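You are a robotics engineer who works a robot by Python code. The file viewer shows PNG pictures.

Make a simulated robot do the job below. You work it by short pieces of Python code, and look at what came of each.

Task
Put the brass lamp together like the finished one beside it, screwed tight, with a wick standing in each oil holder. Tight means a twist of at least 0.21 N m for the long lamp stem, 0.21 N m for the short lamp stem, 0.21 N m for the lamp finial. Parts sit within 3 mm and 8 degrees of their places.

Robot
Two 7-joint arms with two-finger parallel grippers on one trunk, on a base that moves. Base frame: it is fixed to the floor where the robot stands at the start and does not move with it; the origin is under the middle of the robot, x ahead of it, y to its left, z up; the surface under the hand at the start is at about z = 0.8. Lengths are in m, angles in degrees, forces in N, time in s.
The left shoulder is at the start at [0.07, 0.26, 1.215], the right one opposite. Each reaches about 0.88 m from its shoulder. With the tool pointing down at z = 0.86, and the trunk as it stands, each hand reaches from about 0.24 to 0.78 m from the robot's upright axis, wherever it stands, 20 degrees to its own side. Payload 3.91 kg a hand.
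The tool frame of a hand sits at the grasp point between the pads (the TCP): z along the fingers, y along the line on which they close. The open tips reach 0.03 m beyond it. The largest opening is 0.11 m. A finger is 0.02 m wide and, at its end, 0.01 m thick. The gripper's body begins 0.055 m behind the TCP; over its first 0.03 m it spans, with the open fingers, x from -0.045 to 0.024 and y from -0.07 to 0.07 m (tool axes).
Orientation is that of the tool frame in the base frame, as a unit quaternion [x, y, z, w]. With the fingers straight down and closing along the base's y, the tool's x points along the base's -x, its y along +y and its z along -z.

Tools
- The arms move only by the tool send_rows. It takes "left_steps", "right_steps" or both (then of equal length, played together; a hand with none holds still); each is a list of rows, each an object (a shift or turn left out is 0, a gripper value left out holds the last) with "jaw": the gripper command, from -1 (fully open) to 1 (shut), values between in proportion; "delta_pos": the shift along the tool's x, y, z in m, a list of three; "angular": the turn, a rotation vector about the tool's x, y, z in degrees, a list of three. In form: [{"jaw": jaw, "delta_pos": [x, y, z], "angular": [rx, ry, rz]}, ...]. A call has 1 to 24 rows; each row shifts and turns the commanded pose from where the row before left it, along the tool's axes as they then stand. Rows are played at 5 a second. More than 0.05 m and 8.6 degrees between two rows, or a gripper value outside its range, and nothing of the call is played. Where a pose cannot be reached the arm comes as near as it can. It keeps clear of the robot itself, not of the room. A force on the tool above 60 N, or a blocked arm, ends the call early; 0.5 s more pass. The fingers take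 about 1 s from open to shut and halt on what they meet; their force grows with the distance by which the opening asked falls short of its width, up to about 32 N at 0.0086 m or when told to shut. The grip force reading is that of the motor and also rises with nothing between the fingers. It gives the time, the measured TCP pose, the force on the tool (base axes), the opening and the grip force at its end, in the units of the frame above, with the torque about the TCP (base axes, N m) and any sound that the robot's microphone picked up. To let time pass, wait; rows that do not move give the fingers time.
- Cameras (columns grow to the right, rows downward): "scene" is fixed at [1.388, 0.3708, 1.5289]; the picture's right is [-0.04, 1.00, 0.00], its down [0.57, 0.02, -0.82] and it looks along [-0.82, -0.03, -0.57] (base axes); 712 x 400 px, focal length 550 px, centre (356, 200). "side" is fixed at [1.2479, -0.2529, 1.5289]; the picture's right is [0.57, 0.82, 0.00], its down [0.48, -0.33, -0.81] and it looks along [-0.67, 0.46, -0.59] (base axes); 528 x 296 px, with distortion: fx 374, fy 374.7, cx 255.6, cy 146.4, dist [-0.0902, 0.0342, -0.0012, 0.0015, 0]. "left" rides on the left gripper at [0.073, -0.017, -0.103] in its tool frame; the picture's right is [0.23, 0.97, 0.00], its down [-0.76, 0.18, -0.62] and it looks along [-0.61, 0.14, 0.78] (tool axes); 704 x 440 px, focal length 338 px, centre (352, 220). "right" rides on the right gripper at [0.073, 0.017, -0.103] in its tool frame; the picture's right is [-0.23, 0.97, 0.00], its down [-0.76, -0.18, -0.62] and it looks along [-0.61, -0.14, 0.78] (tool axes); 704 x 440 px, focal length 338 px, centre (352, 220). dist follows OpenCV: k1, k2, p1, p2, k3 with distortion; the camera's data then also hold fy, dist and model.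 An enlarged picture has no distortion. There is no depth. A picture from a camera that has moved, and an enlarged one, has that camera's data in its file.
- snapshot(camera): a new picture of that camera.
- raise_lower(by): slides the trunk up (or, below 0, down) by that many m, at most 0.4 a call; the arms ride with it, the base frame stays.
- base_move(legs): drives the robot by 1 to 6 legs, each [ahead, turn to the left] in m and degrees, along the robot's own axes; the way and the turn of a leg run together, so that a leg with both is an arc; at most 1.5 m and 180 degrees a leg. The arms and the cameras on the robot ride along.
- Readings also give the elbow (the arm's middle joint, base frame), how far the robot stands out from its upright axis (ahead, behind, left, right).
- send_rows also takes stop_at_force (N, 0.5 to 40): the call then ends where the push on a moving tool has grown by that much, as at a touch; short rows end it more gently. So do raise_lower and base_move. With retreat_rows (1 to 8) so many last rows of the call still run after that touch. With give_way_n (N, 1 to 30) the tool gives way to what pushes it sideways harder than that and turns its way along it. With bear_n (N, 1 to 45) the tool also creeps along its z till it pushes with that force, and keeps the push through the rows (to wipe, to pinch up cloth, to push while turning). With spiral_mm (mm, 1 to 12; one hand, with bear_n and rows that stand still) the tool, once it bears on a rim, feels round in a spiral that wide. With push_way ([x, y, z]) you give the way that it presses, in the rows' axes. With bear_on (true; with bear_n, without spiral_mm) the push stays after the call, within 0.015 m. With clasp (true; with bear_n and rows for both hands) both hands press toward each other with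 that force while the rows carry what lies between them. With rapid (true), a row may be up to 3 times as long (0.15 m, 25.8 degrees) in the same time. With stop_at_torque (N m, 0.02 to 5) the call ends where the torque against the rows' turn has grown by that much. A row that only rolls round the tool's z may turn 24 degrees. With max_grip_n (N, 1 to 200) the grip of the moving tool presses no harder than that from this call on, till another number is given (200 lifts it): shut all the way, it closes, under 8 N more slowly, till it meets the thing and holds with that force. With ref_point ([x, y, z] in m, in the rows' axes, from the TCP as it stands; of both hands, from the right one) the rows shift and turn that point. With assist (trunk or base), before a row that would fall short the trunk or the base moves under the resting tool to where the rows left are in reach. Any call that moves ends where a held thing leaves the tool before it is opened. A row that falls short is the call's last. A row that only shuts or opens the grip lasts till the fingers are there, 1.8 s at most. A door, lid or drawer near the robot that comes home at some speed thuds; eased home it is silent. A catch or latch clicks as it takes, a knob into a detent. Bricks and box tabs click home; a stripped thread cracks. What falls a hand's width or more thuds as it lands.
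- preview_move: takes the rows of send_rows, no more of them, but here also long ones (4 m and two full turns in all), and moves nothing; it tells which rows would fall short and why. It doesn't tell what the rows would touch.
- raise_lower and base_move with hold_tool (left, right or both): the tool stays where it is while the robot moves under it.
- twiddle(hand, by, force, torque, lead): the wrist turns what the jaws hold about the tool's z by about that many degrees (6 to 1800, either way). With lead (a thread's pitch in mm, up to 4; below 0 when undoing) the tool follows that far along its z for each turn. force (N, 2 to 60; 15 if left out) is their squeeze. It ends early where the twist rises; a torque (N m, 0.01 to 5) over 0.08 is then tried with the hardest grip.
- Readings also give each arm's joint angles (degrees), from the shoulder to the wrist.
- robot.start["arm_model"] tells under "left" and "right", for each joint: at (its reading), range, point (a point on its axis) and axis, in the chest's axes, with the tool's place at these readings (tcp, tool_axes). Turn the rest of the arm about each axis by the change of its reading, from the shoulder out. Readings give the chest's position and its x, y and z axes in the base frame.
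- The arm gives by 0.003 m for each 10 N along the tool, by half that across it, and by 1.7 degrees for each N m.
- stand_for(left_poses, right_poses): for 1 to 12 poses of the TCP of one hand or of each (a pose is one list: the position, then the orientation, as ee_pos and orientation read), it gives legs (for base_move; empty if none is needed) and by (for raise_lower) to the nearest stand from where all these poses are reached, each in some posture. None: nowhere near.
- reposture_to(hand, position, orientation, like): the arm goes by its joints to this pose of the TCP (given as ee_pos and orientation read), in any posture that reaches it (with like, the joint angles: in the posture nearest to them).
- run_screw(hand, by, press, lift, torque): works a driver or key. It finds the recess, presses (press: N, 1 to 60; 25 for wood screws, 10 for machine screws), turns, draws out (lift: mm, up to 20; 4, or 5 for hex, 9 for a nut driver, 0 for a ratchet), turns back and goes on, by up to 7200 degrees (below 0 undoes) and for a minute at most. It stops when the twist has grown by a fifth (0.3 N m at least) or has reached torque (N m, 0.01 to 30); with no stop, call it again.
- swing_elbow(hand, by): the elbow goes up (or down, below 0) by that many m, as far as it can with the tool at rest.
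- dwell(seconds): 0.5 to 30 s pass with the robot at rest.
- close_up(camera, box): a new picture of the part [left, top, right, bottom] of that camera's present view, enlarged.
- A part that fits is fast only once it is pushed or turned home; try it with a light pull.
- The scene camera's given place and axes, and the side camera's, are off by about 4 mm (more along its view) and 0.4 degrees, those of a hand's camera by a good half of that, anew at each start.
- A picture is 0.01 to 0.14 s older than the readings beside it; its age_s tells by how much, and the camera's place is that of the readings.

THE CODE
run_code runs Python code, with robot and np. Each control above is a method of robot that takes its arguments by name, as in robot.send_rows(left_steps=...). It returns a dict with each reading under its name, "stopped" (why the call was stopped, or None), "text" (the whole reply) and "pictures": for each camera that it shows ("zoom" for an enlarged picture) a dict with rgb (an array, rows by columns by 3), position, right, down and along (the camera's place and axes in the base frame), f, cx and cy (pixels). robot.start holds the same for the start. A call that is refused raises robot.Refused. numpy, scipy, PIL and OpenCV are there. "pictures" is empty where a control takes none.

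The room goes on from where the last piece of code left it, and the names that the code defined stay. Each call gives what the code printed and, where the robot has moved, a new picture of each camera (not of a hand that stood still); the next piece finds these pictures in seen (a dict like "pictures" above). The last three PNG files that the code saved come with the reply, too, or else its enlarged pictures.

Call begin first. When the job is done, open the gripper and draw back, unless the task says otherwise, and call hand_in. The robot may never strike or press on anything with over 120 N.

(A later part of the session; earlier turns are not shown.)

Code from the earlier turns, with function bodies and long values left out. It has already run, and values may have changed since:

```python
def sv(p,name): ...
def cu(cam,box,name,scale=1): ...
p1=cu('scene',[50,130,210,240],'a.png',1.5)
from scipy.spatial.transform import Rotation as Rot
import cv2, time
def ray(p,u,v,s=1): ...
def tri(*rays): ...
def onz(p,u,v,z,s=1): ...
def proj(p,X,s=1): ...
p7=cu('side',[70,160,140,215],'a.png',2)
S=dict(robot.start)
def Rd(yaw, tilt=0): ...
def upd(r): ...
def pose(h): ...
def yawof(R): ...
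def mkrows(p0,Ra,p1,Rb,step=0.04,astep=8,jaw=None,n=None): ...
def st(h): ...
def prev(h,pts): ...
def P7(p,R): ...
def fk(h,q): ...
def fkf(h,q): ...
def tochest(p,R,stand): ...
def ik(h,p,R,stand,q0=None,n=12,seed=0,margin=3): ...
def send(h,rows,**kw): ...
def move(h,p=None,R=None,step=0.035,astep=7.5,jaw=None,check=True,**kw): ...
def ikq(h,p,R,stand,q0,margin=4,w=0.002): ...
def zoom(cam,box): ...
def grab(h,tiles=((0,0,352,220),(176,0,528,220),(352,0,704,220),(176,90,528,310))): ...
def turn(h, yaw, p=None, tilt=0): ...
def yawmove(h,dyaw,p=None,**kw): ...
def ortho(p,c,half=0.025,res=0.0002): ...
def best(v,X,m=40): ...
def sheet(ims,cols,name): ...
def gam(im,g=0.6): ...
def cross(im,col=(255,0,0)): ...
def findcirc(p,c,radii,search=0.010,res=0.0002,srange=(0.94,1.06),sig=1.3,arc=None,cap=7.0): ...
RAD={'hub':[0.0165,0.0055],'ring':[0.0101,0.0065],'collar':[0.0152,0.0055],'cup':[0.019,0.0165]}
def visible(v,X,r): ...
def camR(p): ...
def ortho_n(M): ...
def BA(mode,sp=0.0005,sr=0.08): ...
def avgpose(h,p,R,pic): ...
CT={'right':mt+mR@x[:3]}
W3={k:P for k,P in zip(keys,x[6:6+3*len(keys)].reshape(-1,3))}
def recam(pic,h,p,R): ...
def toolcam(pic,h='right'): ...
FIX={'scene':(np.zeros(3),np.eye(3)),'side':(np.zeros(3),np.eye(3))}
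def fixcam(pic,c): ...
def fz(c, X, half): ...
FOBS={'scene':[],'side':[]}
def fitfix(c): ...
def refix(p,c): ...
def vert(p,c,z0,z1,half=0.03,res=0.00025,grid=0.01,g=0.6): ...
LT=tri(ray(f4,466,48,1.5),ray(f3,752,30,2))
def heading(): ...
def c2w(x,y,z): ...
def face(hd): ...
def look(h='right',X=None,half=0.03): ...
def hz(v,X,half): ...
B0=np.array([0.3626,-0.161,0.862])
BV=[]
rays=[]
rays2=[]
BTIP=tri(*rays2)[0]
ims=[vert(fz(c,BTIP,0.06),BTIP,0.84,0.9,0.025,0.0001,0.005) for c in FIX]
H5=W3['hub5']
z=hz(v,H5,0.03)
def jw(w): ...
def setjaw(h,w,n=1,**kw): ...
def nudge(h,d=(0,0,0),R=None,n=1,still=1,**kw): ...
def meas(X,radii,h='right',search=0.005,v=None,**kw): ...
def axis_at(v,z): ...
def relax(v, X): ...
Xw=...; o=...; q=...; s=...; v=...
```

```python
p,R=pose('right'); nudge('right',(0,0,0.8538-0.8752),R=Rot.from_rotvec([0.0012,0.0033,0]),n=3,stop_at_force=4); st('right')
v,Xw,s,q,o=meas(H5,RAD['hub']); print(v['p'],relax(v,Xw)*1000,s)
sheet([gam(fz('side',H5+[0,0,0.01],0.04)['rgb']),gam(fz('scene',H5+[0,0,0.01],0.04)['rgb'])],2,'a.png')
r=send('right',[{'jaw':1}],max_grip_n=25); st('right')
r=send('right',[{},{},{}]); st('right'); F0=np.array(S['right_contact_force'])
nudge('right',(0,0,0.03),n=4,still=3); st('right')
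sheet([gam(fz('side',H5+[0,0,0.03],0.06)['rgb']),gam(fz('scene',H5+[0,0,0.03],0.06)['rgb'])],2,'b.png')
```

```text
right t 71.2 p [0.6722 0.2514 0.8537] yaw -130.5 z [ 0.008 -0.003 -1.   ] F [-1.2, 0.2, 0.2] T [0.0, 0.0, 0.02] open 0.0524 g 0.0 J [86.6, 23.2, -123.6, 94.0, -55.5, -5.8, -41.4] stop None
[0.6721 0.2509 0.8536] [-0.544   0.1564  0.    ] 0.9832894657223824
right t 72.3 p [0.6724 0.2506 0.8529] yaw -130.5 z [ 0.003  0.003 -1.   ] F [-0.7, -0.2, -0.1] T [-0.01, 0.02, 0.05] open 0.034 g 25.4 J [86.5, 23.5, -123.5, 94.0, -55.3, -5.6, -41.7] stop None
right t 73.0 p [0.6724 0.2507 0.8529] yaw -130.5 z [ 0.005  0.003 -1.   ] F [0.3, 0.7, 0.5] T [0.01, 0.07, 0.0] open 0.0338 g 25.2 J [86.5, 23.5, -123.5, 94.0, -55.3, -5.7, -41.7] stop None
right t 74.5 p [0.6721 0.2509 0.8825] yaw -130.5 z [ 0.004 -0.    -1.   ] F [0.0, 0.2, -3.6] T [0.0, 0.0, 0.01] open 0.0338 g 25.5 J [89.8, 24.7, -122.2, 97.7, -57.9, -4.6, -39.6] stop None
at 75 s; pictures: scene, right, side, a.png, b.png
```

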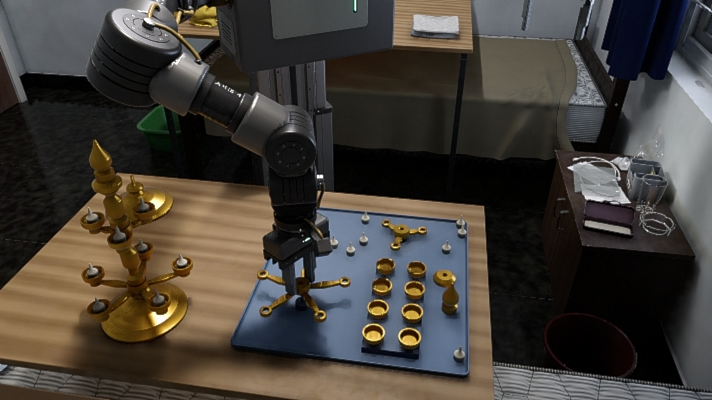

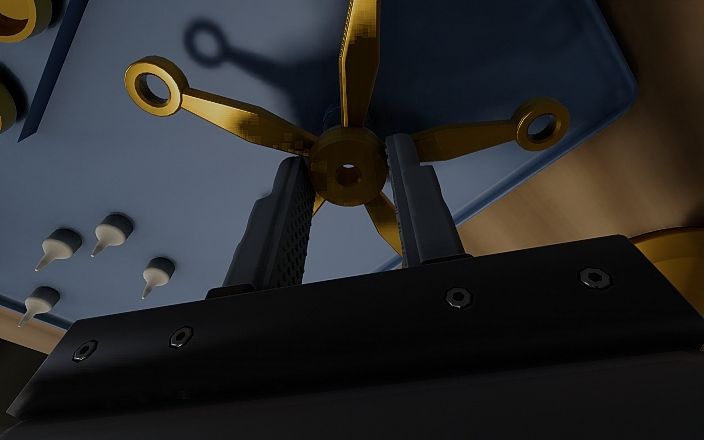

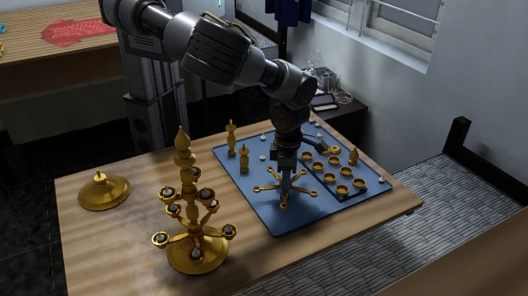

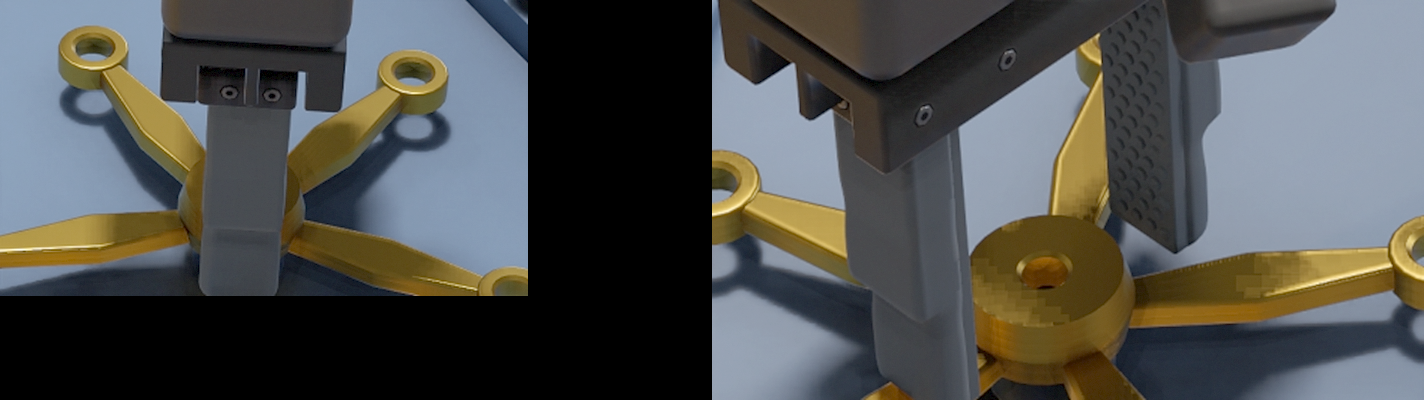

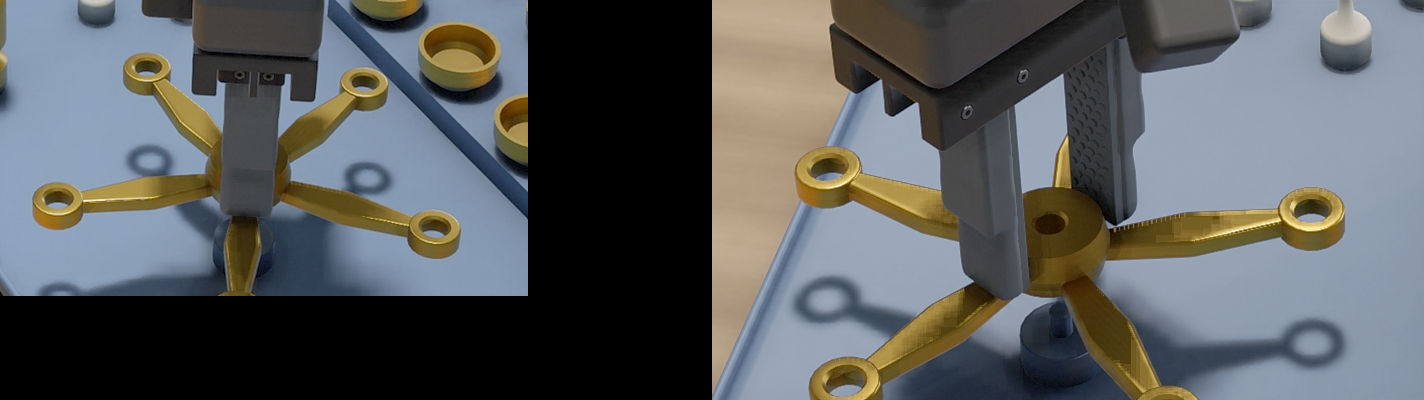

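```python
def inhand(Xt,radii,h='right',search=0.005,**kw):
    # circle at tool-frame place Xt; returns its place in the tool frame
    f=toolcam(robot.snapshot(camera=h)['pictures'][h],h); u,w=proj(f,Xt); d=(np.array(Xt)-f['position'])@f['along']; hh=max(37,(max(radii)+0.012)/d*f['f']); hw=hh*1.6
    u=np.clip(u,hw,704-hw); w=np.clip(w,hh,440-hh); z=toolcam(zoom(h,[u-hw,w-hh,u+hw,w+hh]),h)
    return findcirc(z,np.array(Xt,float),radii,search=search,res=0.00015,**kw)
def hubcheck(zt,angs,rr):
    ims=[]
    X,s,q,o=inhand((0,0,zt),[0.016,0.0053]); print('hub in tool',X*1000,round(s,3),round(q,2)); ims.append(o)
    for a in angs:
        Y,s,q,o=inhand((rr*np.cos(np.radians(a)),rr*np.sin(np.radians(a)),zt+0.008),RAD['ring'],search=0.008); d=Y-X; print(' ring',(Y*1000).round(1),'r %.1f ang %.1f'%(np.hypot(*d[:2])*1000,np.degrees(np.arctan2(d[1],d[0]))),round(s,3),round(q,2)); ims.append(o)
    return X,ims
Rt=Rd(-130.4); angs=[np.degrees(np.arctan2(*Rt.inv().apply([np.cos(np.radians(a)),np.sin(np.radians(a)),0])[[1,0]])) for a in (102.6,-41.4)]; print(angs)
X,ims=hubcheck(0.0196,angs,0.08)
move('right',(H5[0],H5[1],1.02),Rd(-130.4),step=0.025); move('right',c2w(0.42,-0.13,1.02),Rd(-125),step=0.025); face(-35); st('right')
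move('right',(BTIP[0],BTIP[1],0.97),Rd(-186),step=0.02); st('right')
HX,ims2=hubcheck(0.0196,angs,0.08); sheet(ims+ims2,6,'a.png')
```

```text
[np.float64(-52.999999999999986), np.float64(91.0)]
hub in tool [ 0.5984 -0.2629 19.6   ] 0.988 0.73
 ring [ 48.3 -63.7  27.6] r 79.4 ang -53.1 0.991 1.6
 ring [-0.8 79.9 27.6] r 80.1 ang 91.0 0.986 0.82
right t 81.0 p [ 0.398  -0.1446  1.0208] yaw 172.4 z [ 0.     0.002 -1.   ] F [0.4, -0.2, -2.9] T [-0.01, 0.04, -0.02] open 0.0338 g 25.6 J [104.4, 17.8, -112.2, 122.8, -67.7, 2.3, -14.5] stop None
right t 82.1 p [ 0.3646 -0.1627  0.9697] yaw 174.0 z [-0.004  0.004 -1.   ] F [-0.2, -0.2, -4.5] T [0.0, 0.03, -0.02] open 0.0338 g 25.4 J [98.2, 21.9, -116.2, 125.7, -66.6, -6.6, -18.2] stop None
hub in tool [ 0.6547 -0.1801 19.6   ] 0.997 1.53
 ring [ 48.3 -63.8  27.6] r 79.4 ang -53.2 0.996 1.56
 ring [-0.6 79.7 27.6] r 79.9 ang 90.9 1.01 0.77
at 82 s; pictures: scene, right, left, side, a.png
```

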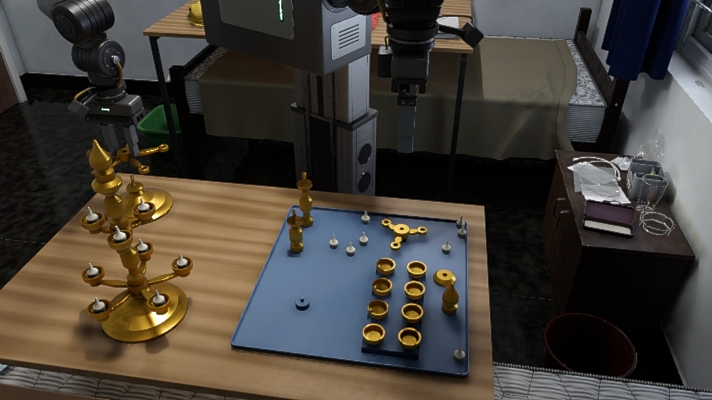

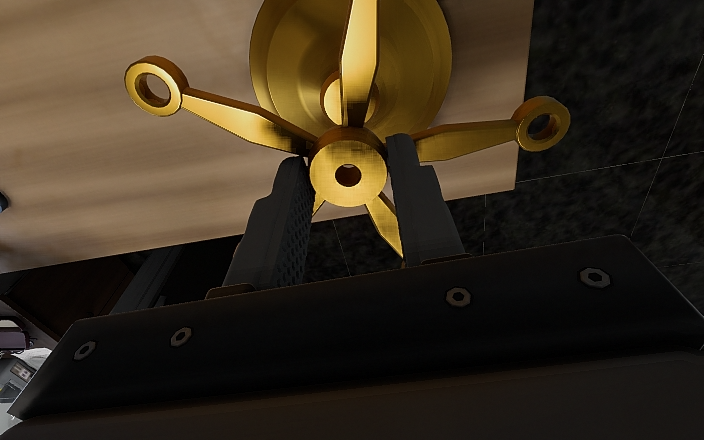

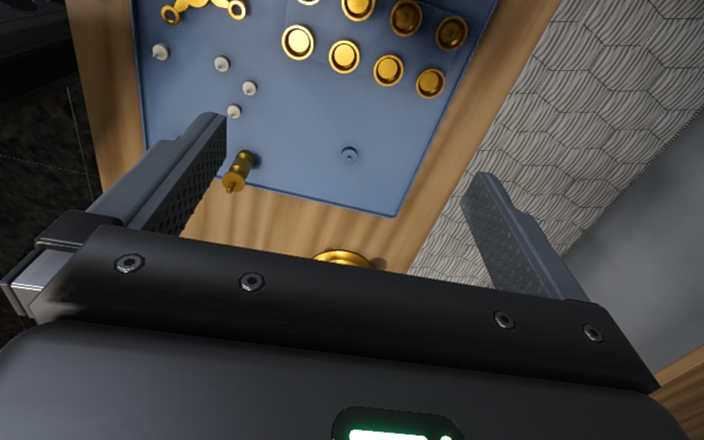

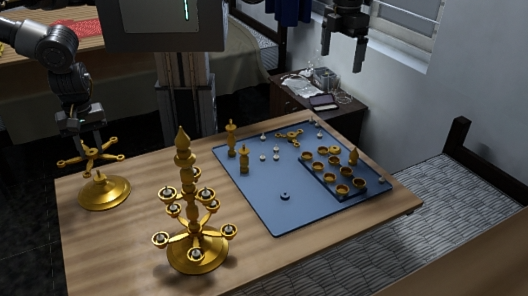

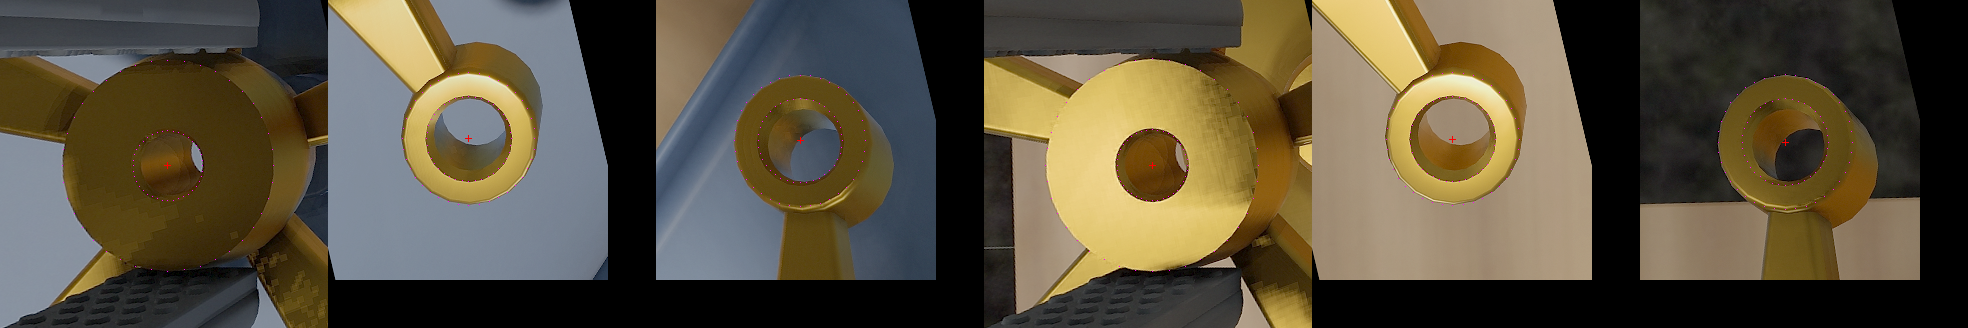

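```python
def align(h,Xt,target,tol=0.0005,it=4,R=None,gain=0.7,verbose=True):
    # bring the tool-frame point Xt to the world point target
    for i in range(it+1):
        v=look(h); Pn=v['p']+v['R'].apply(Xt); e=np.array(target)-Pn
        if verbose: print('  align err mm',(e*1000).round(2),'tilt',np.degrees(v['R'].apply([0,0,1])[:2]).round(2))
        if (np.linalg.norm(e[:2])<tol and abs(e[2])<0.001) or i==it: break
        big=np.linalg.norm(e)>0.002
        nudge(h,e*(1 if big else gain),n=max(1,int(np.ceil(np.linalg.norm(e)/0.015))))
    return v,e
HB=np.array([HX[0],HX[1],0.0356])
v,e=align('right',HB,BTIP+[0,0,0.004])
ims=[vert(fz(c,BTIP+[0,0,0.01],0.06),BTIP,0.85,0.93,0.03,0.00012,0.005) for c in FIX]; sheet(ims,2,'a.png')
for c in FIX:
    Xh=v['p']+v['R'].apply(HX); z=fz(c,Xh,0.06); Xw,s,q,o=findcirc(z,Xh,[0.016,0.0053],search=0.004,res=0.0002); print(c,(Xw-Xh)*1000,s,q)
```

```text
align err mm [ -0.91   1.99 -43.87] tilt [-0.17  0.21]
  align err mm [-0.96 -1.33  0.47] tilt [-0.22  0.2 ]
  align err mm [ 1.03 -0.58 -1.08] tilt [-0.16  0.2 ]
  align err mm [-0.33 -0.68  0.53] tilt [-0.12  0.2 ]
  align err mm [1.61 0.5  1.42] tilt [-0.13  0.2 ]
scene [-0.1291  0.0735  0.    ] 1.0082403450890343 0.7624136796065457
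side [1.1357 0.0386 0.    ] 1.0033773168027529 1.5424794461713114
at 85 s; pictures: scene, right, side, a.png
```

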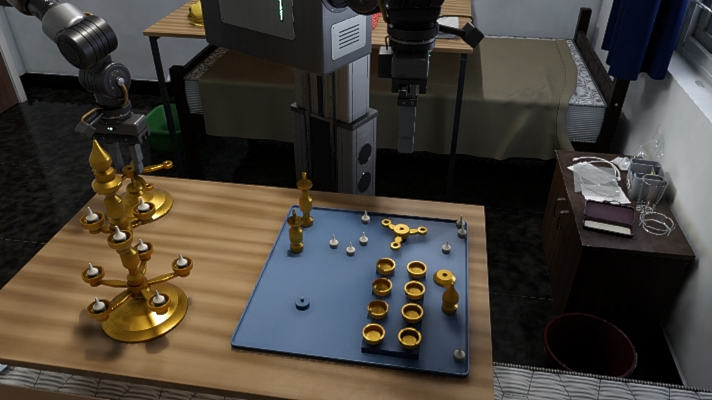

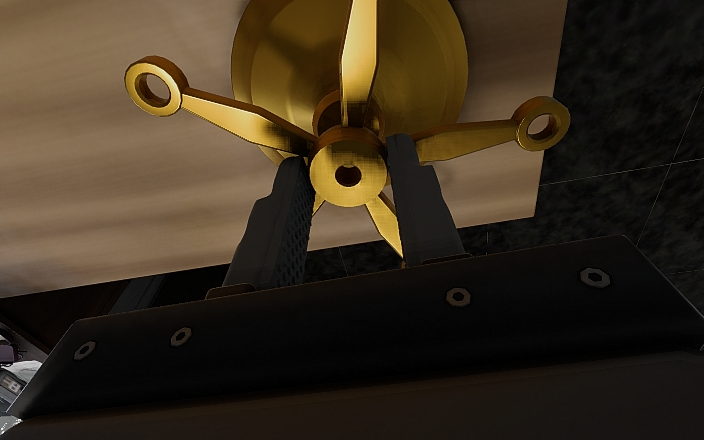

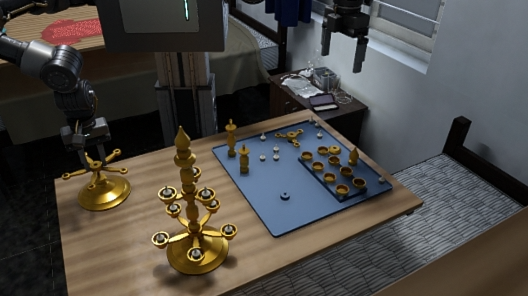

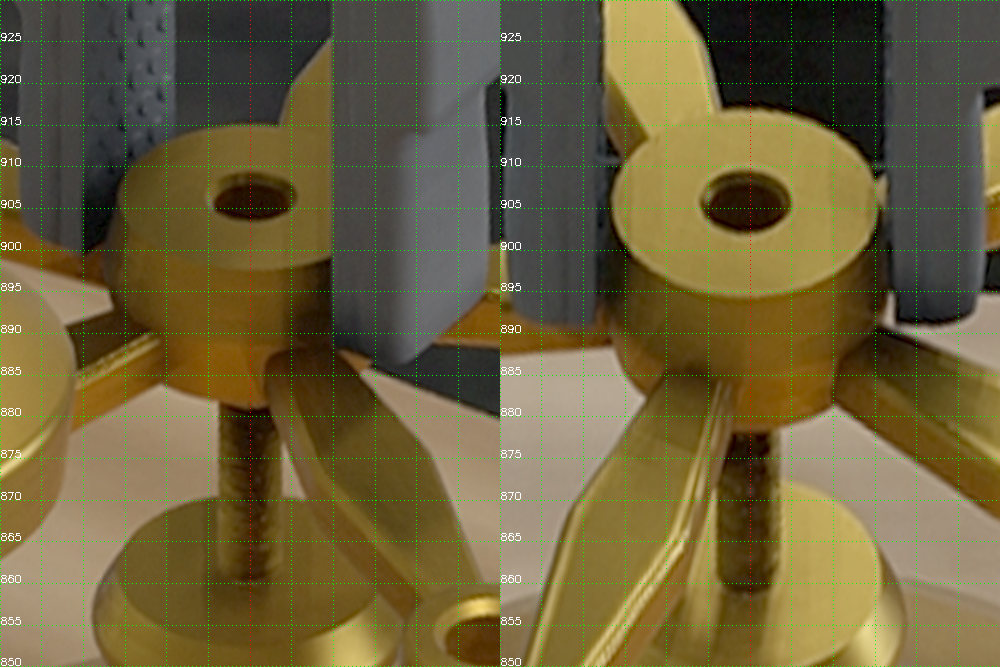

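```python
nudge('right',(0.0011,0.0002,-0.001)); st('right')
r=nudge('right',(0,0,-0.031),n=16,still=0,stop_at_force=5); st('right'); print(r['text'][:400])
r=send('right',[{},{},{}]); st('right')
ims=[vert(fz(c,BTIP,0.06),BTIP,0.84,0.92,0.03,0.00012,0.005) for c in FIX]; sheet(ims,2,'a.png')
```

```text
right t 86.1 p [ 0.364  -0.1616  0.925 ] yaw 174.0 z [-0.002  0.004 -1.   ] F [-0.4, -0.2, -3.9] T [0.01, 0.02, 0.0] open 0.0338 g 25.8 J [92.4, 21.2, -118.6, 121.4, -64.7, -12.0, -21.9] stop None
STOPPED: stopped in row 16 (right hand): the force on the tool changed by as much as was asked; the commanded pose now lies on the row's line, as far along as the tool got
right t 90.0 p [ 0.3638 -0.1617  0.8978] yaw 174.0 z [-0.002  0.004 -1.   ] F [0.8, -0.3, -2.2] T [0.03, 0.01, 0.01] open 0.0338 g 25.1 J [88.8, 20.9, -119.7, 118.5, -63.5, -14.8, -24.5] stop stopped in row 16 (right hand): the force on the tool changed by as much as was asked; the commanded pose now lies on the row's line, as far along as the tool got
clock: 90.0
left_ee_pos: [0.6492, 0.4248, 1.1817]
left_orientation: [0.735, 0.678, 0.002, -0.001]
left_contact_force: [0.3, -0.4, -0.3]
left_torque: [0.04, -0.02, 0.01]
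left_opening: 0.1101
left_grasp_force: 0.1
left_joint angles: [4.7, 127.9, -4.8, 135.5, -61.9, 26.0, 79.0]
left_elbow: [0.5156, 0.6149, 1.5249]
right_ee_pos: [0.3638, -0.1617, 0.8978]
right_orientation: [0.999, -0.052, -0.001, -0.0
right t 90.7 p [ 0.3639 -0.1617  0.8978] yaw 174.0 z [-0.002  0.004 -1.   ] F [-1.2, 0.2, -2.2] T [0.03, -0.04, 0.01] open 0.0338 g 25.1 J [88.7, 20.9, -119.7, 118.5, -63.5, -14.7, -24.5] stop None
at 91 s; pictures: scene, right, side, a.png
```

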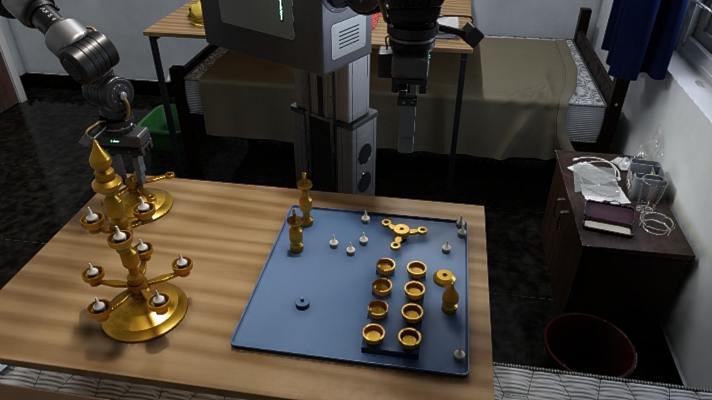

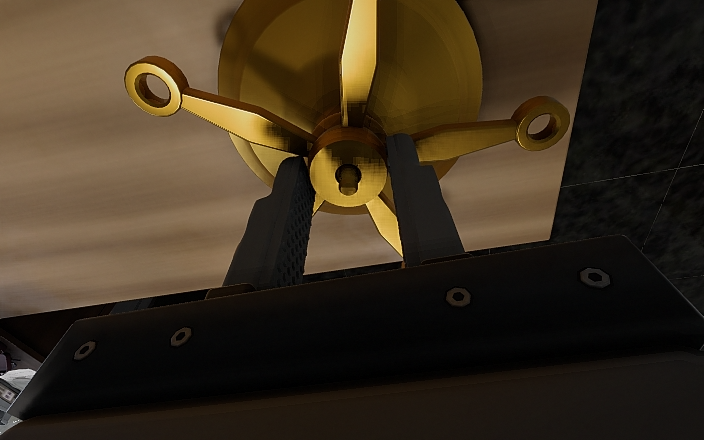

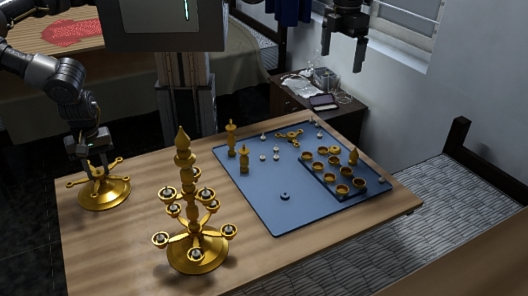

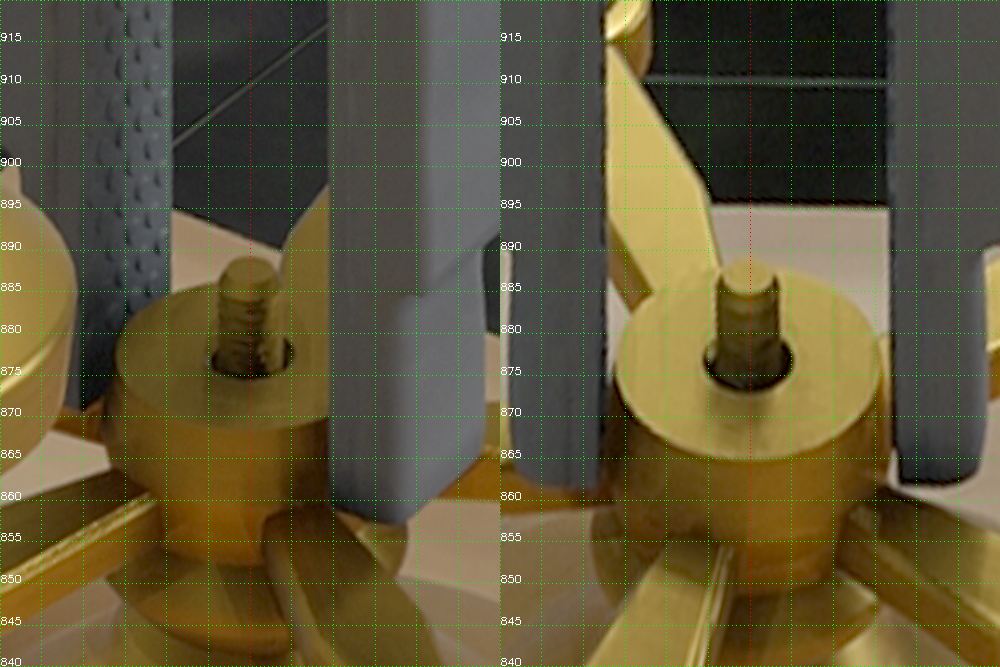

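```python
setjaw('right',0.055); st('right'); nudge('right',(0,0,0.05),n=4); st('right')
L0=np.array([BTIP[0],BTIP[1],0.8772])
v,Xw,s,q,o=meas(L0,[0.016]); print(Xw,s,q); ims=[o]
def ringpos(c,a,r,z): return np.array([c[0]+r*np.cos(np.radians(a)),c[1]+r*np.sin(np.radians(a)),z])
for a in [47,119,191,-97,-25]:
    X=ringpos(L0,a,0.08,0.869)
    if visible(v,X,0.011):
        _,Y,s,q,o=meas(X,RAD['ring'],v=v); d=Y-L0; print(a,Y,np.hypot(*d[:2]).round(4),np.degrees(np.arctan2(d[1],d[0])).round(1),s,q); ims.append(o)
sheet(ims,4,'a.png')
move('right',c2w(0.40,-0.13,1.05),Rd(-186)); face(15); st('right')
LS=LT[0]; print(prev('right',[((LS[0],LS[1],1.02),Rd(-150)),((LS[0],LS[1],0.92),Rd(-150)),((LS[0],LS[1],1.08),Rd(-150))]))
```

```text
right t 91.5 p [ 0.3635 -0.1616  0.8977] yaw 174.0 z [-0.002  0.004 -1.   ] F [0.2, 0.0, -0.8] T [0.0, -0.03, 0.01] open 0.0548 g 0.2 J [88.7, 21.0, -119.7, 118.5, -63.4, -14.8, -24.5] stop None
right t 92.8 p [ 0.3641 -0.1614  0.9485] yaw 173.9 z [-0.002  0.004 -1.   ] F [0.1, 0.9, 0.6] T [0.01, 0.0, 0.01] open 0.0548 g 0.0 J [94.7, 21.9, -116.6, 123.8, -66.6, -9.6, -19.9] stop None
[ 0.3638 -0.1618  0.8772] 1.0005840434694415 1.224672320641721
47 [ 0.4183 -0.1026  0.869 ] 0.0802 47.2 1.0079093842681164 1.7276907430897568
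119 [ 0.3232 -0.0966  0.869 ] 0.0766 122.1 0.94 0.22599058764422586
191 [ 0.285  -0.1773  0.869 ] 0.0805 -168.6 1.0118897296389773 1.6780021225360158
right t 97.3 p [0.5498 0.1802 1.0493] yaw -136.0 z [ 0.004 -0.005 -1.   ] F [-0.2, 0.0, 0.0] T [-0.03, -0.03, 0.02] open 0.0548 g 0.0 J [107.5, 18.3, -108.7, 128.3, -70.0, 5.1, -10.5] stop None
every row is in reach
at 97 s; pictures: scene, right, left, side, a.png
```

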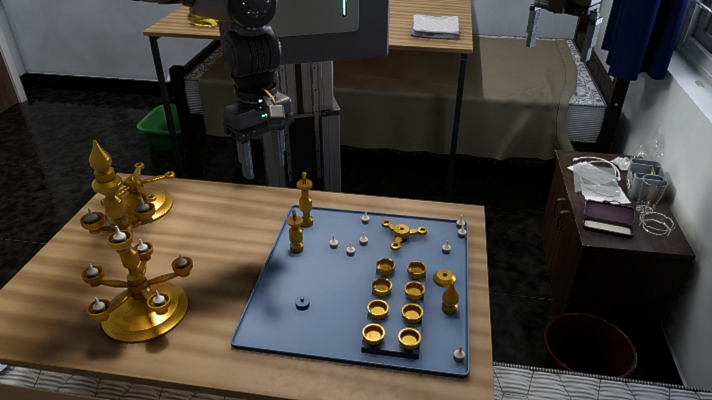

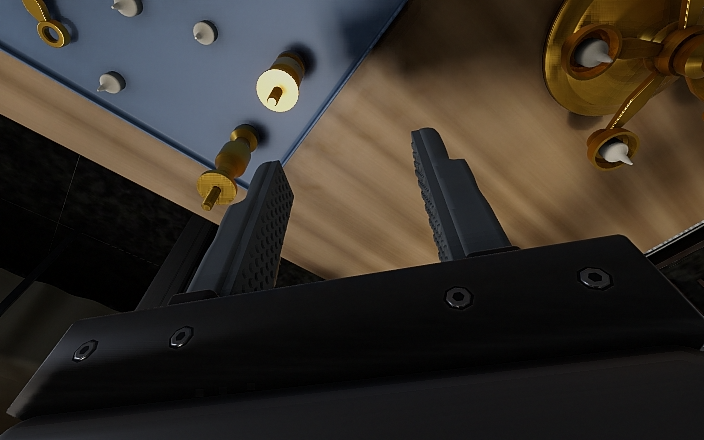

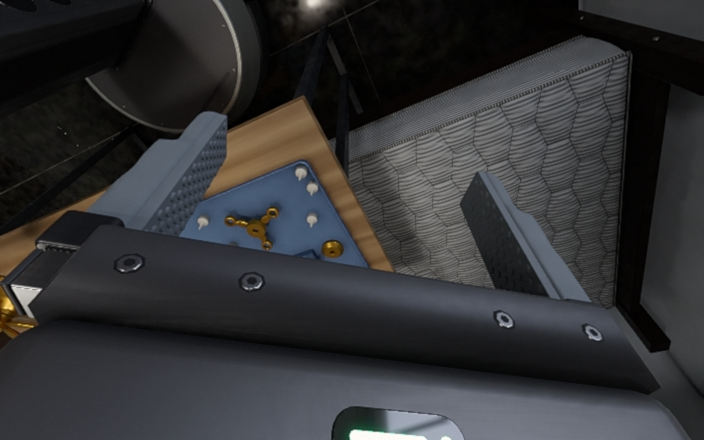

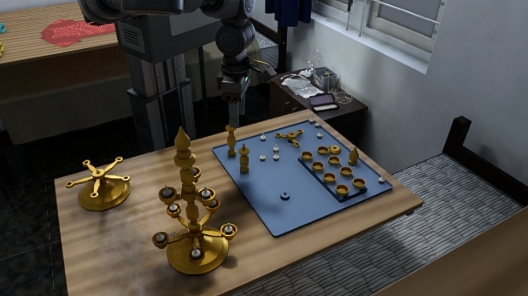

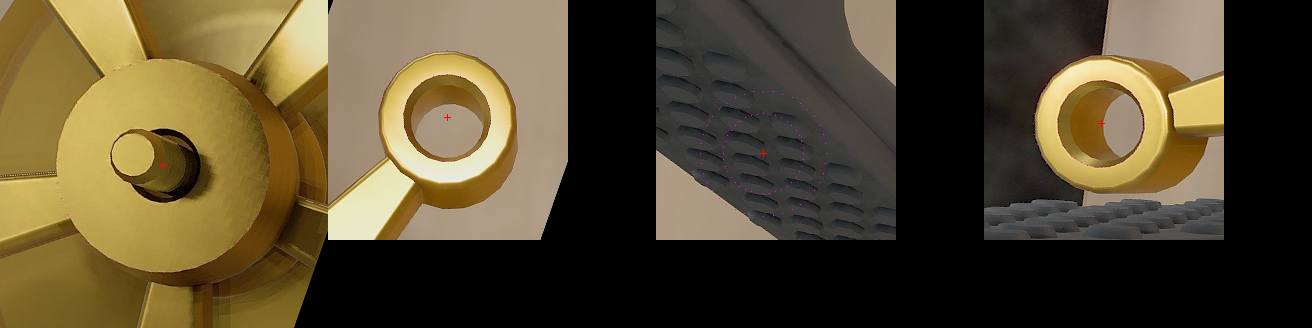

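```python
def center(X,radii,zs,yaw=None,tol=0.0004,it=3,h='right',search=0.006,verbose=True,**kw):
    # visual centring of the tool axis on a circle at X, going down through the TCP heights zs
    for k,zz in enumerate(zs):
        for i in range(it if k==len(zs)-1 else 1):
            v,Xw,s,q,o=meas(X,radii,h=h,search=search,**kw); e=relax(v,Xw); dz=zz-v['p'][2]
            if verbose: print('  z %.4f X'%v['p'][2],Xw,'s %.3f q %.2f'%(s,q),'err mm',(e[:2]*1000).round(2),'tilt',np.degrees(v['R'].apply([0,0,1])[:2]).round(2))
            if np.linalg.norm(e[:2])<tol and abs(dz)<0.001: return v,Xw,e,o
            X=Xw; a=v['R'].apply([0,0,1])
            d=e*(0.75 if np.linalg.norm(e)<0.001 else 1)+(a*dz/a[2] if abs(dz)>0.001 else 0)
            r=nudge(h,d,n=max(1,int(np.ceil(np.linalg.norm(d)/0.012))),**({'stop_at_force':4} if (dz<-0.003 and k==len(zs)-1) else {}))
            if r['stopped']: raise RuntimeError('touched')
    v,Xw,s,q,o=meas(X,radii,h=h,search=search,**kw); e=relax(v,Xw)
    if verbose: print('  z %.4f X'%v['p'][2],Xw,'s %.3f q %.2f'%(s,q),'err mm',(e[:2]*1000).round(2),'tilt',np.degrees(v['R'].apply([0,0,1])[:2]).round(2))
    return v,Xw,e,o
move('right',(LS[0],LS[1],1.02),Rd(-130)); move('right',(LS[0],LS[1],0.98),Rd(-130)); st('right')
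LF=np.array([LS[0],LS[1],0.9118])
v,Xw,e,o=center(LF,[0.016],[0.95,0.924]); st('right')
sheet([o,gam(fz('side',LF-[0,0,0.03],0.09)['rgb']),gam(fz('scene',LF-[0,0,0.03],0.09)['rgb'])],3,'a.png')
```

```text
right t 100.3 p [0.4216 0.2336 0.9797] yaw -129.6 z [ 0.001  0.007 -1.   ] F [0.5, -0.7, -0.4] T [-0.02, -0.02, 0.0] open 0.0548 g 0.1 J [97.5, -4.3, -110.1, 134.6, -69.7, -9.0, 10.9] stop None
  z 0.9801 X [0.4221 0.2329 0.9118] s 1.001 q 1.52 err mm [ 0.25 -1.33] tilt [0.   0.34]
  z 0.9489 X [0.4214 0.2335 0.9118] s 0.996 q 1.56 err mm [-0.48  0.61] tilt [-0.09  0.21]
  z 0.9235 X [0.4221 0.2332 0.9118] s 0.998 q 1.69 err mm [0.77 0.31] tilt [-0.    0.24]
  z 0.9245 X [0.4212 0.2332 0.9118] s 1.005 q 1.73 err mm [-0.94 -0.32] tilt [-0.02  0.31]
  z 0.9235 X [0.4224 0.2326 0.9118] s 0.996 q 1.69 err mm [0.32 0.82] tilt [-0.    0.34]
right t 103.8 p [0.4217 0.2317 0.9239] yaw -129.6 z [ 0.001  0.007 -1.   ] F [-0.2, -0.4, -0.5] T [0.01, -0.02, 0.02] open 0.0548 g 0.1 J [89.4, -4.5, -116.0, 129.3, -69.6, -16.8, 5.8] stop None
at 104 s; pictures: scene, right, side
```

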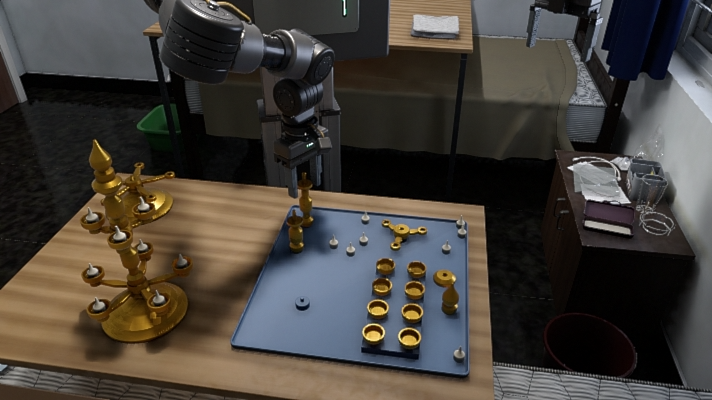

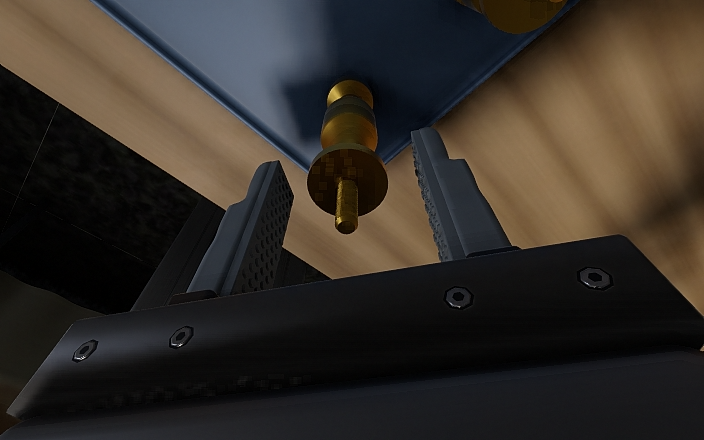

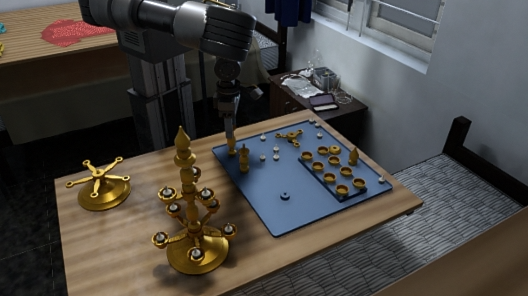

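```python
def tool3(Xt,radii,h='right',**kw):
    X,s,q,o=inhand(Xt,radii,h,**kw); c=CT[h]; return c+(X-c)/s,q,o
Xt=np.array([0,0,0.012])
for d in [(0,0,0),(0,0,0)]+[(0,0.0002,0)]*5+[(0,-0.0002,0)]*5+[(0.0002,0,0)]*3+[(-0.0002,0,0)]*3:
    send('right',[{'delta_pos':list(d)},{}]); X,q,o=tool3(Xt,[0.016],search=0.003); print(np.array(d)*1000,(X*1000).round(2),S['right_ee_pos'],S['right_joint angles'])
sheet([o],1,'a.png')
```

```text
[0 0 0] [ 0.75 -0.35 12.04] [0.4216, 0.2316, 0.9238] [89.4, -4.5, -116.0, 129.3, -69.6, -16.8, 5.8]
[0 0 0] [ 0.7  -0.31 12.09] [0.4216, 0.2317, 0.9239] [89.4, -4.5, -116.0, 129.3, -69.6, -16.8, 5.8]
[0.  0.2 0. ] [ 0.68 -0.33 12.12] [0.4216, 0.2317, 0.9239] [89.4, -4.5, -116.0, 129.3, -69.6, -16.8, 5.8]
[0.  0.2 0. ] [ 0.42 -0.27 12.94] [0.4213, 0.2324, 0.9255] [89.5, -4.5, -115.9, 129.4, -69.6, -16.7, 5.9]
[0.  0.2 0. ] [ 0.49 -0.23 13.01] [0.4213, 0.2324, 0.9255] [89.5, -4.5, -115.9, 129.4, -69.6, -16.7, 5.9]
[0.  0.2 0. ] [ 0.42 -1.55 12.85] [0.4218, 0.2324, 0.9247] [89.5, -4.3, -115.9, 129.4, -69.6, -16.7, 5.6]
[0.  0.2 0. ] [ 0.4  -1.54 12.84] [0.4217, 0.2325, 0.9247] [89.5, -4.3, -115.9, 129.4, -69.6, -16.7, 5.6]
[ 0.  -0.2  0. ] [ 0.38 -1.47 12.9 ] [0.4217, 0.2325, 0.9247] [89.5, -4.3, -115.9, 129.4, -69.6, -16.7, 5.6]
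[ 0.  -0.2  0. ] [ 0.78 -0.71 12.77] [0.4225, 0.2335, 0.9244] [89.5, -4.4, -115.9, 129.4, -69.6, -16.7, 5.9]
[ 0.  -0.2  0. ] [ 0.93 -0.65 12.7 ] [0.4224, 0.2334, 0.9244] [89.5, -4.4, -115.9, 129.4, -69.6, -16.7, 5.9]
[ 0.  -0.2  0. ] [ 0.87 -0.68 12.76] [0.4225, 0.2334, 0.9244] [89.5, -4.4, -115.9, 129.4, -69.6, -16.7, 5.9]
[ 0.  -0.2  0. ] [ 0.65 -0.62 12.64] [0.4226, 0.2336, 0.9243] [89.5, -4.4, -115.9, 129.4, -69.6, -16.7, 5.8]
[0.2 0.  0. ] [ 0.71 -0.53 12.57] [0.4225, 0.2337, 0.9243] [89.5, -4.4, -115.9, 129.4, -69.6, -16.7, 5.8]
[0.2 0.  0. ] [-0.02 -0.06 12.52] [0.4215, 0.2336, 0.924] [89.4, -4.5, -115.9, 129.2, -69.6, -16.7, 5.7]
[0.2 0.  0. ] [ 0.06 -0.09 12.52] [0.4215, 0.2335, 0.9239] [89.4, -4.5, -115.9, 129.2, -69.6, -16.7, 5.7]
[-0.2  0.   0. ] [ 0.02 -0.16 12.57] [0.4216, 0.2335, 0.9239] [89.4, -4.5, -115.9, 129.2, -69.6, -16.7, 5.7]
[-0.2  0.   0. ] [ 0.01 -0.16 12.59] [0.4216, 0.2335, 0.9239] [89.4, -4.5, -115.9, 129.2, -69.6, -16.7, 5.7]
[-0.2  0.   0. ] [ 0.46 -0.64 12.46] [0.4216, 0.2321, 0.9241] [89.4, -4.4, -115.9, 129.3, -69.6, -16.7, 5.8]
at 113 s; pictures: scene, side, a.png
```

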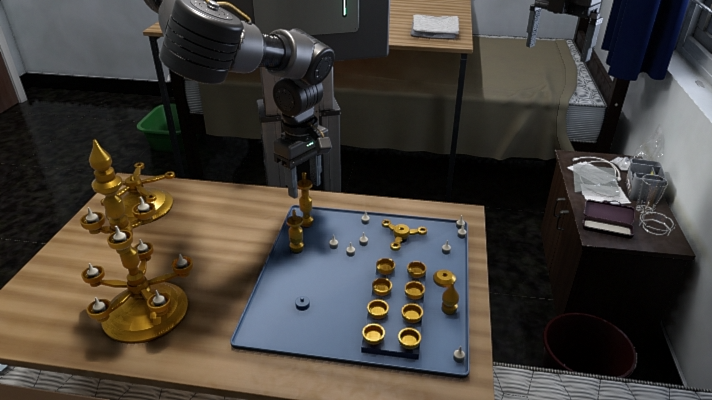

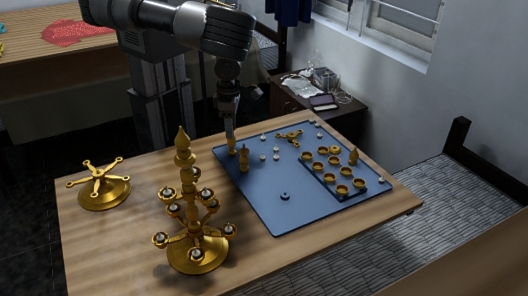

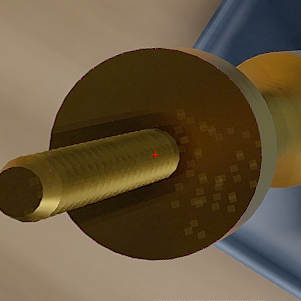

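```python
def trim(Xt,radii,tol=0.00045,it=6,h='right',**kw):
    for i in range(it):
        X,q,o=tool3(Xt,radii,h,**kw)
        if np.linalg.norm(X[:2]-np.array(Xt[:2]))<tol: break
        e=X[:2]-np.array(Xt[:2]); d=e*(0.5 if np.linalg.norm(e)<0.0015 else 0.85)
        send(h,[{'delta_pos':[float(d[0]),float(d[1]),0]},{}])
    else: X,q,o=tool3(Xt,radii,h,**kw)
    print('  trim',i,(X*1000).round(2),round(q,2)); return X,o
X,o=trim(Xt,[0.016],search=0.003)
zb=toolcam(zoom('right',(270,60,430,240)))
setjaw('right',0.038); send('right',[{'jaw':1}],max_grip_n=200); send('right',[{},{}]); st('right')
nudge('right',(0,0,0.02),n=4,still=3); st('right')
X,q,o=tool3(Xt,[0.016],search=0.003); print(X*1000,q); LSX=X
za=toolcam(zoom('right',(270,60,430,240)))
def drawc(z,c,r,im=None,col=(255,0,255),n=40):
    im=gam(z['rgb']).copy() if im is None else im
    th=np.linspace(0,2*np.pi,n,endpoint=False); uv=proj(z,np.array(c)+r*np.c_[np.cos(th),np.sin(th),0*th])
    for u,w in uv: cv2.circle(im,(int(u),int(w)),1,col,-1)
    return im
ims=[]
for z in (zb,za):
    im=drawc(z,X,0.016); drawc(z,X+[0,0,0.1055],0.0137,im); drawc(z,X-[0,0,0.026],0.003,im); ims.append(im)
sheet(ims,2,'a.png')
```

```text
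trim 2 [-0.19  0.05 13.18] 1.68
right t 116.5 p [0.422  0.2339 0.9248] yaw -129.9 z [-0.002  0.004 -1.   ] F [-0.5, 0.6, -0.4] T [0.01, 0.0, 0.01] open 0.0313 g 32.2 J [89.5, -4.5, -115.8, 129.2, -69.7, -16.5, 6.0] stop None
right t 118.0 p [0.4213 0.234  0.9429] yaw -129.9 z [-0.002  0.004 -1.   ] F [0.8, 0.0, -4.3] T [0.0, 0.0, 0.01] open 0.0313 g 32.1 J [92.7, -4.9, -114.5, 131.4, -69.1, -14.1, 8.3] stop None
[-0.3528 -0.4178 13.1563] 1.3225297585432534
at 118 s; pictures: scene, right, side, a.png
```

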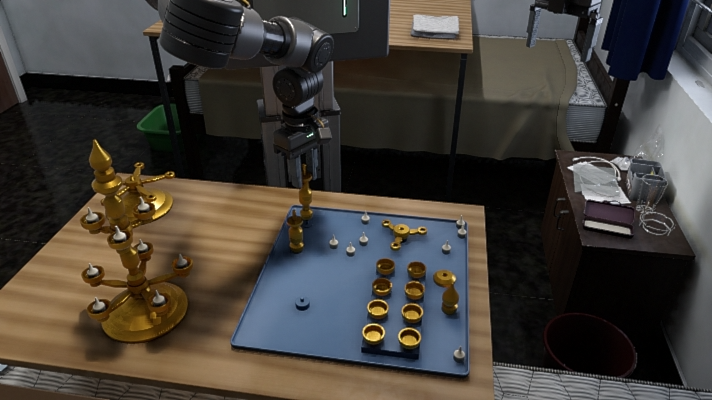

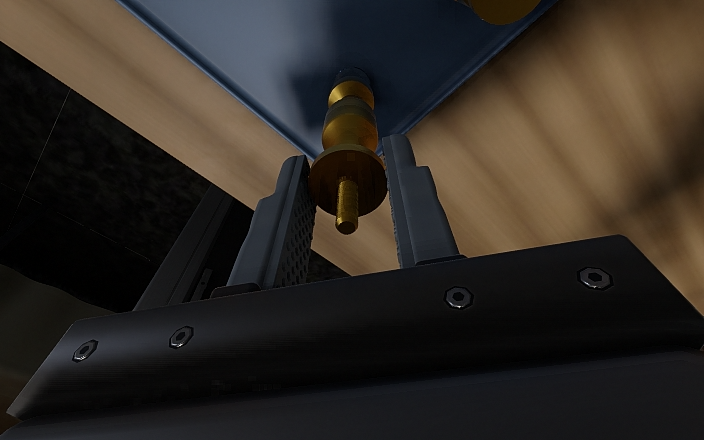

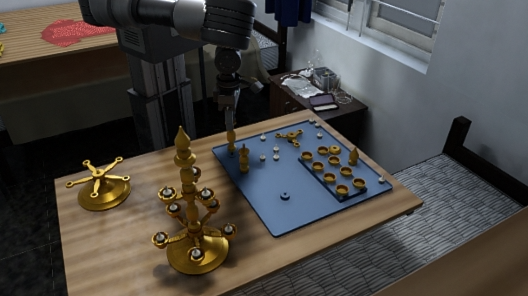

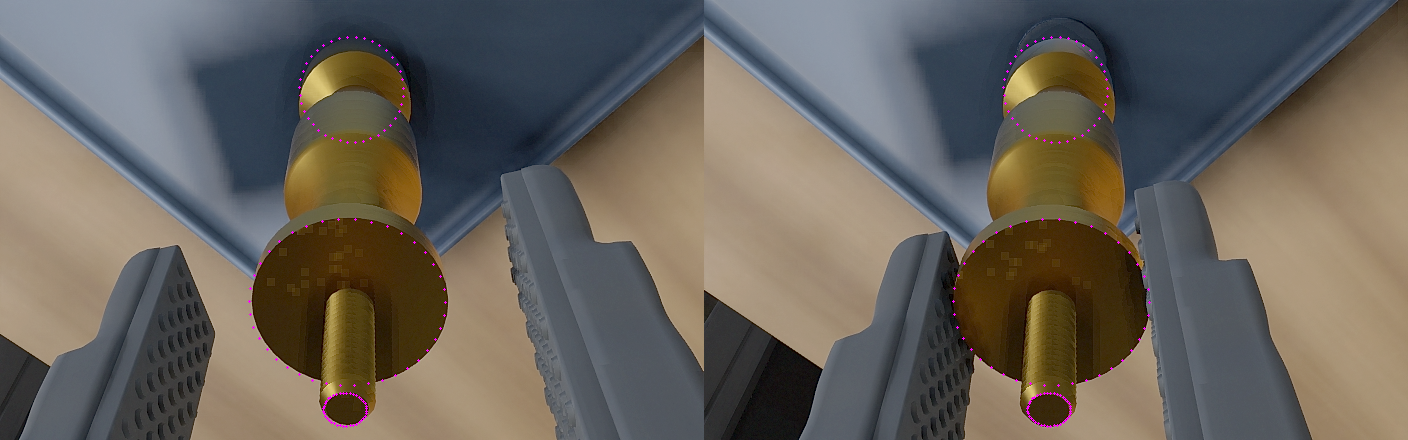

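```python
p,R=pose('right'); move('right',(p[0],p[1],1.08),R,step=0.02)
move('right',c2w(0.40,-0.10,1.08),Rd(heading()-60),step=0.02); face(-35); st('right')
move('right',(BTIP[0],BTIP[1],1.04),Rd(-60),step=0.02); st('right')
X,q,o=tool3(Xt,[0.016],search=0.003); print(X*1000,q)
FOOT=X+np.array([0,0.0005,0.1055])
v,e=align('right',FOOT,BTIP+[0,0,0.008],tol=0.0008,it=2,gain=0.5)
ims=[vert(fz(c,BTIP+[0,0,0.05],0.085),BTIP,0.86,1.03,0.025,0.0002,0.005) for c in FIX]
z=hz(v,BTIP,0.04); im=drawc(z,BTIP+[0,0,-0.01],0.016); drawc(z,v['p']+v['R'].apply(FOOT),0.0137,im,col=(0,255,0))
sheet(ims,2,'a.png'); sheet([im],1,'b.png')
```

```text
right t 125.9 p [ 0.4021 -0.1079  1.0813] yaw -94.9 z [-0.    -0.003 -1.   ] F [0.0, 0.2, -3.5] T [-0.03, 0.02, -0.01] open 0.0313 g 31.6 J [112.4, 13.8, -107.2, 125.8, -68.1, 11.0, -99.1] stop None
right t 127.3 p [ 0.3635 -0.1628  1.0389] yaw -60.1 z [ 0.003  0.001 -1.   ] F [0.3, -0.2, -3.9] T [0.0, 0.04, -0.01] open 0.0313 g 32.0 J [107.9, 23.5, -112.3, 130.3, -68.0, 3.0, -140.6] stop None
[-0.3402 -0.4114 13.1347] 0.9186930157167627
  align err mm [ -1.     2.45 -25.9 ] tilt [0.22 0.08]
  align err mm [ 1.78 -1.17 -0.95] tilt [0.16 0.07]
  align err mm [-0.1   0.68  0.17] tilt [0.18 0.08]
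at 129 s; pictures: scene, right, left, side, a.png, b.png
```

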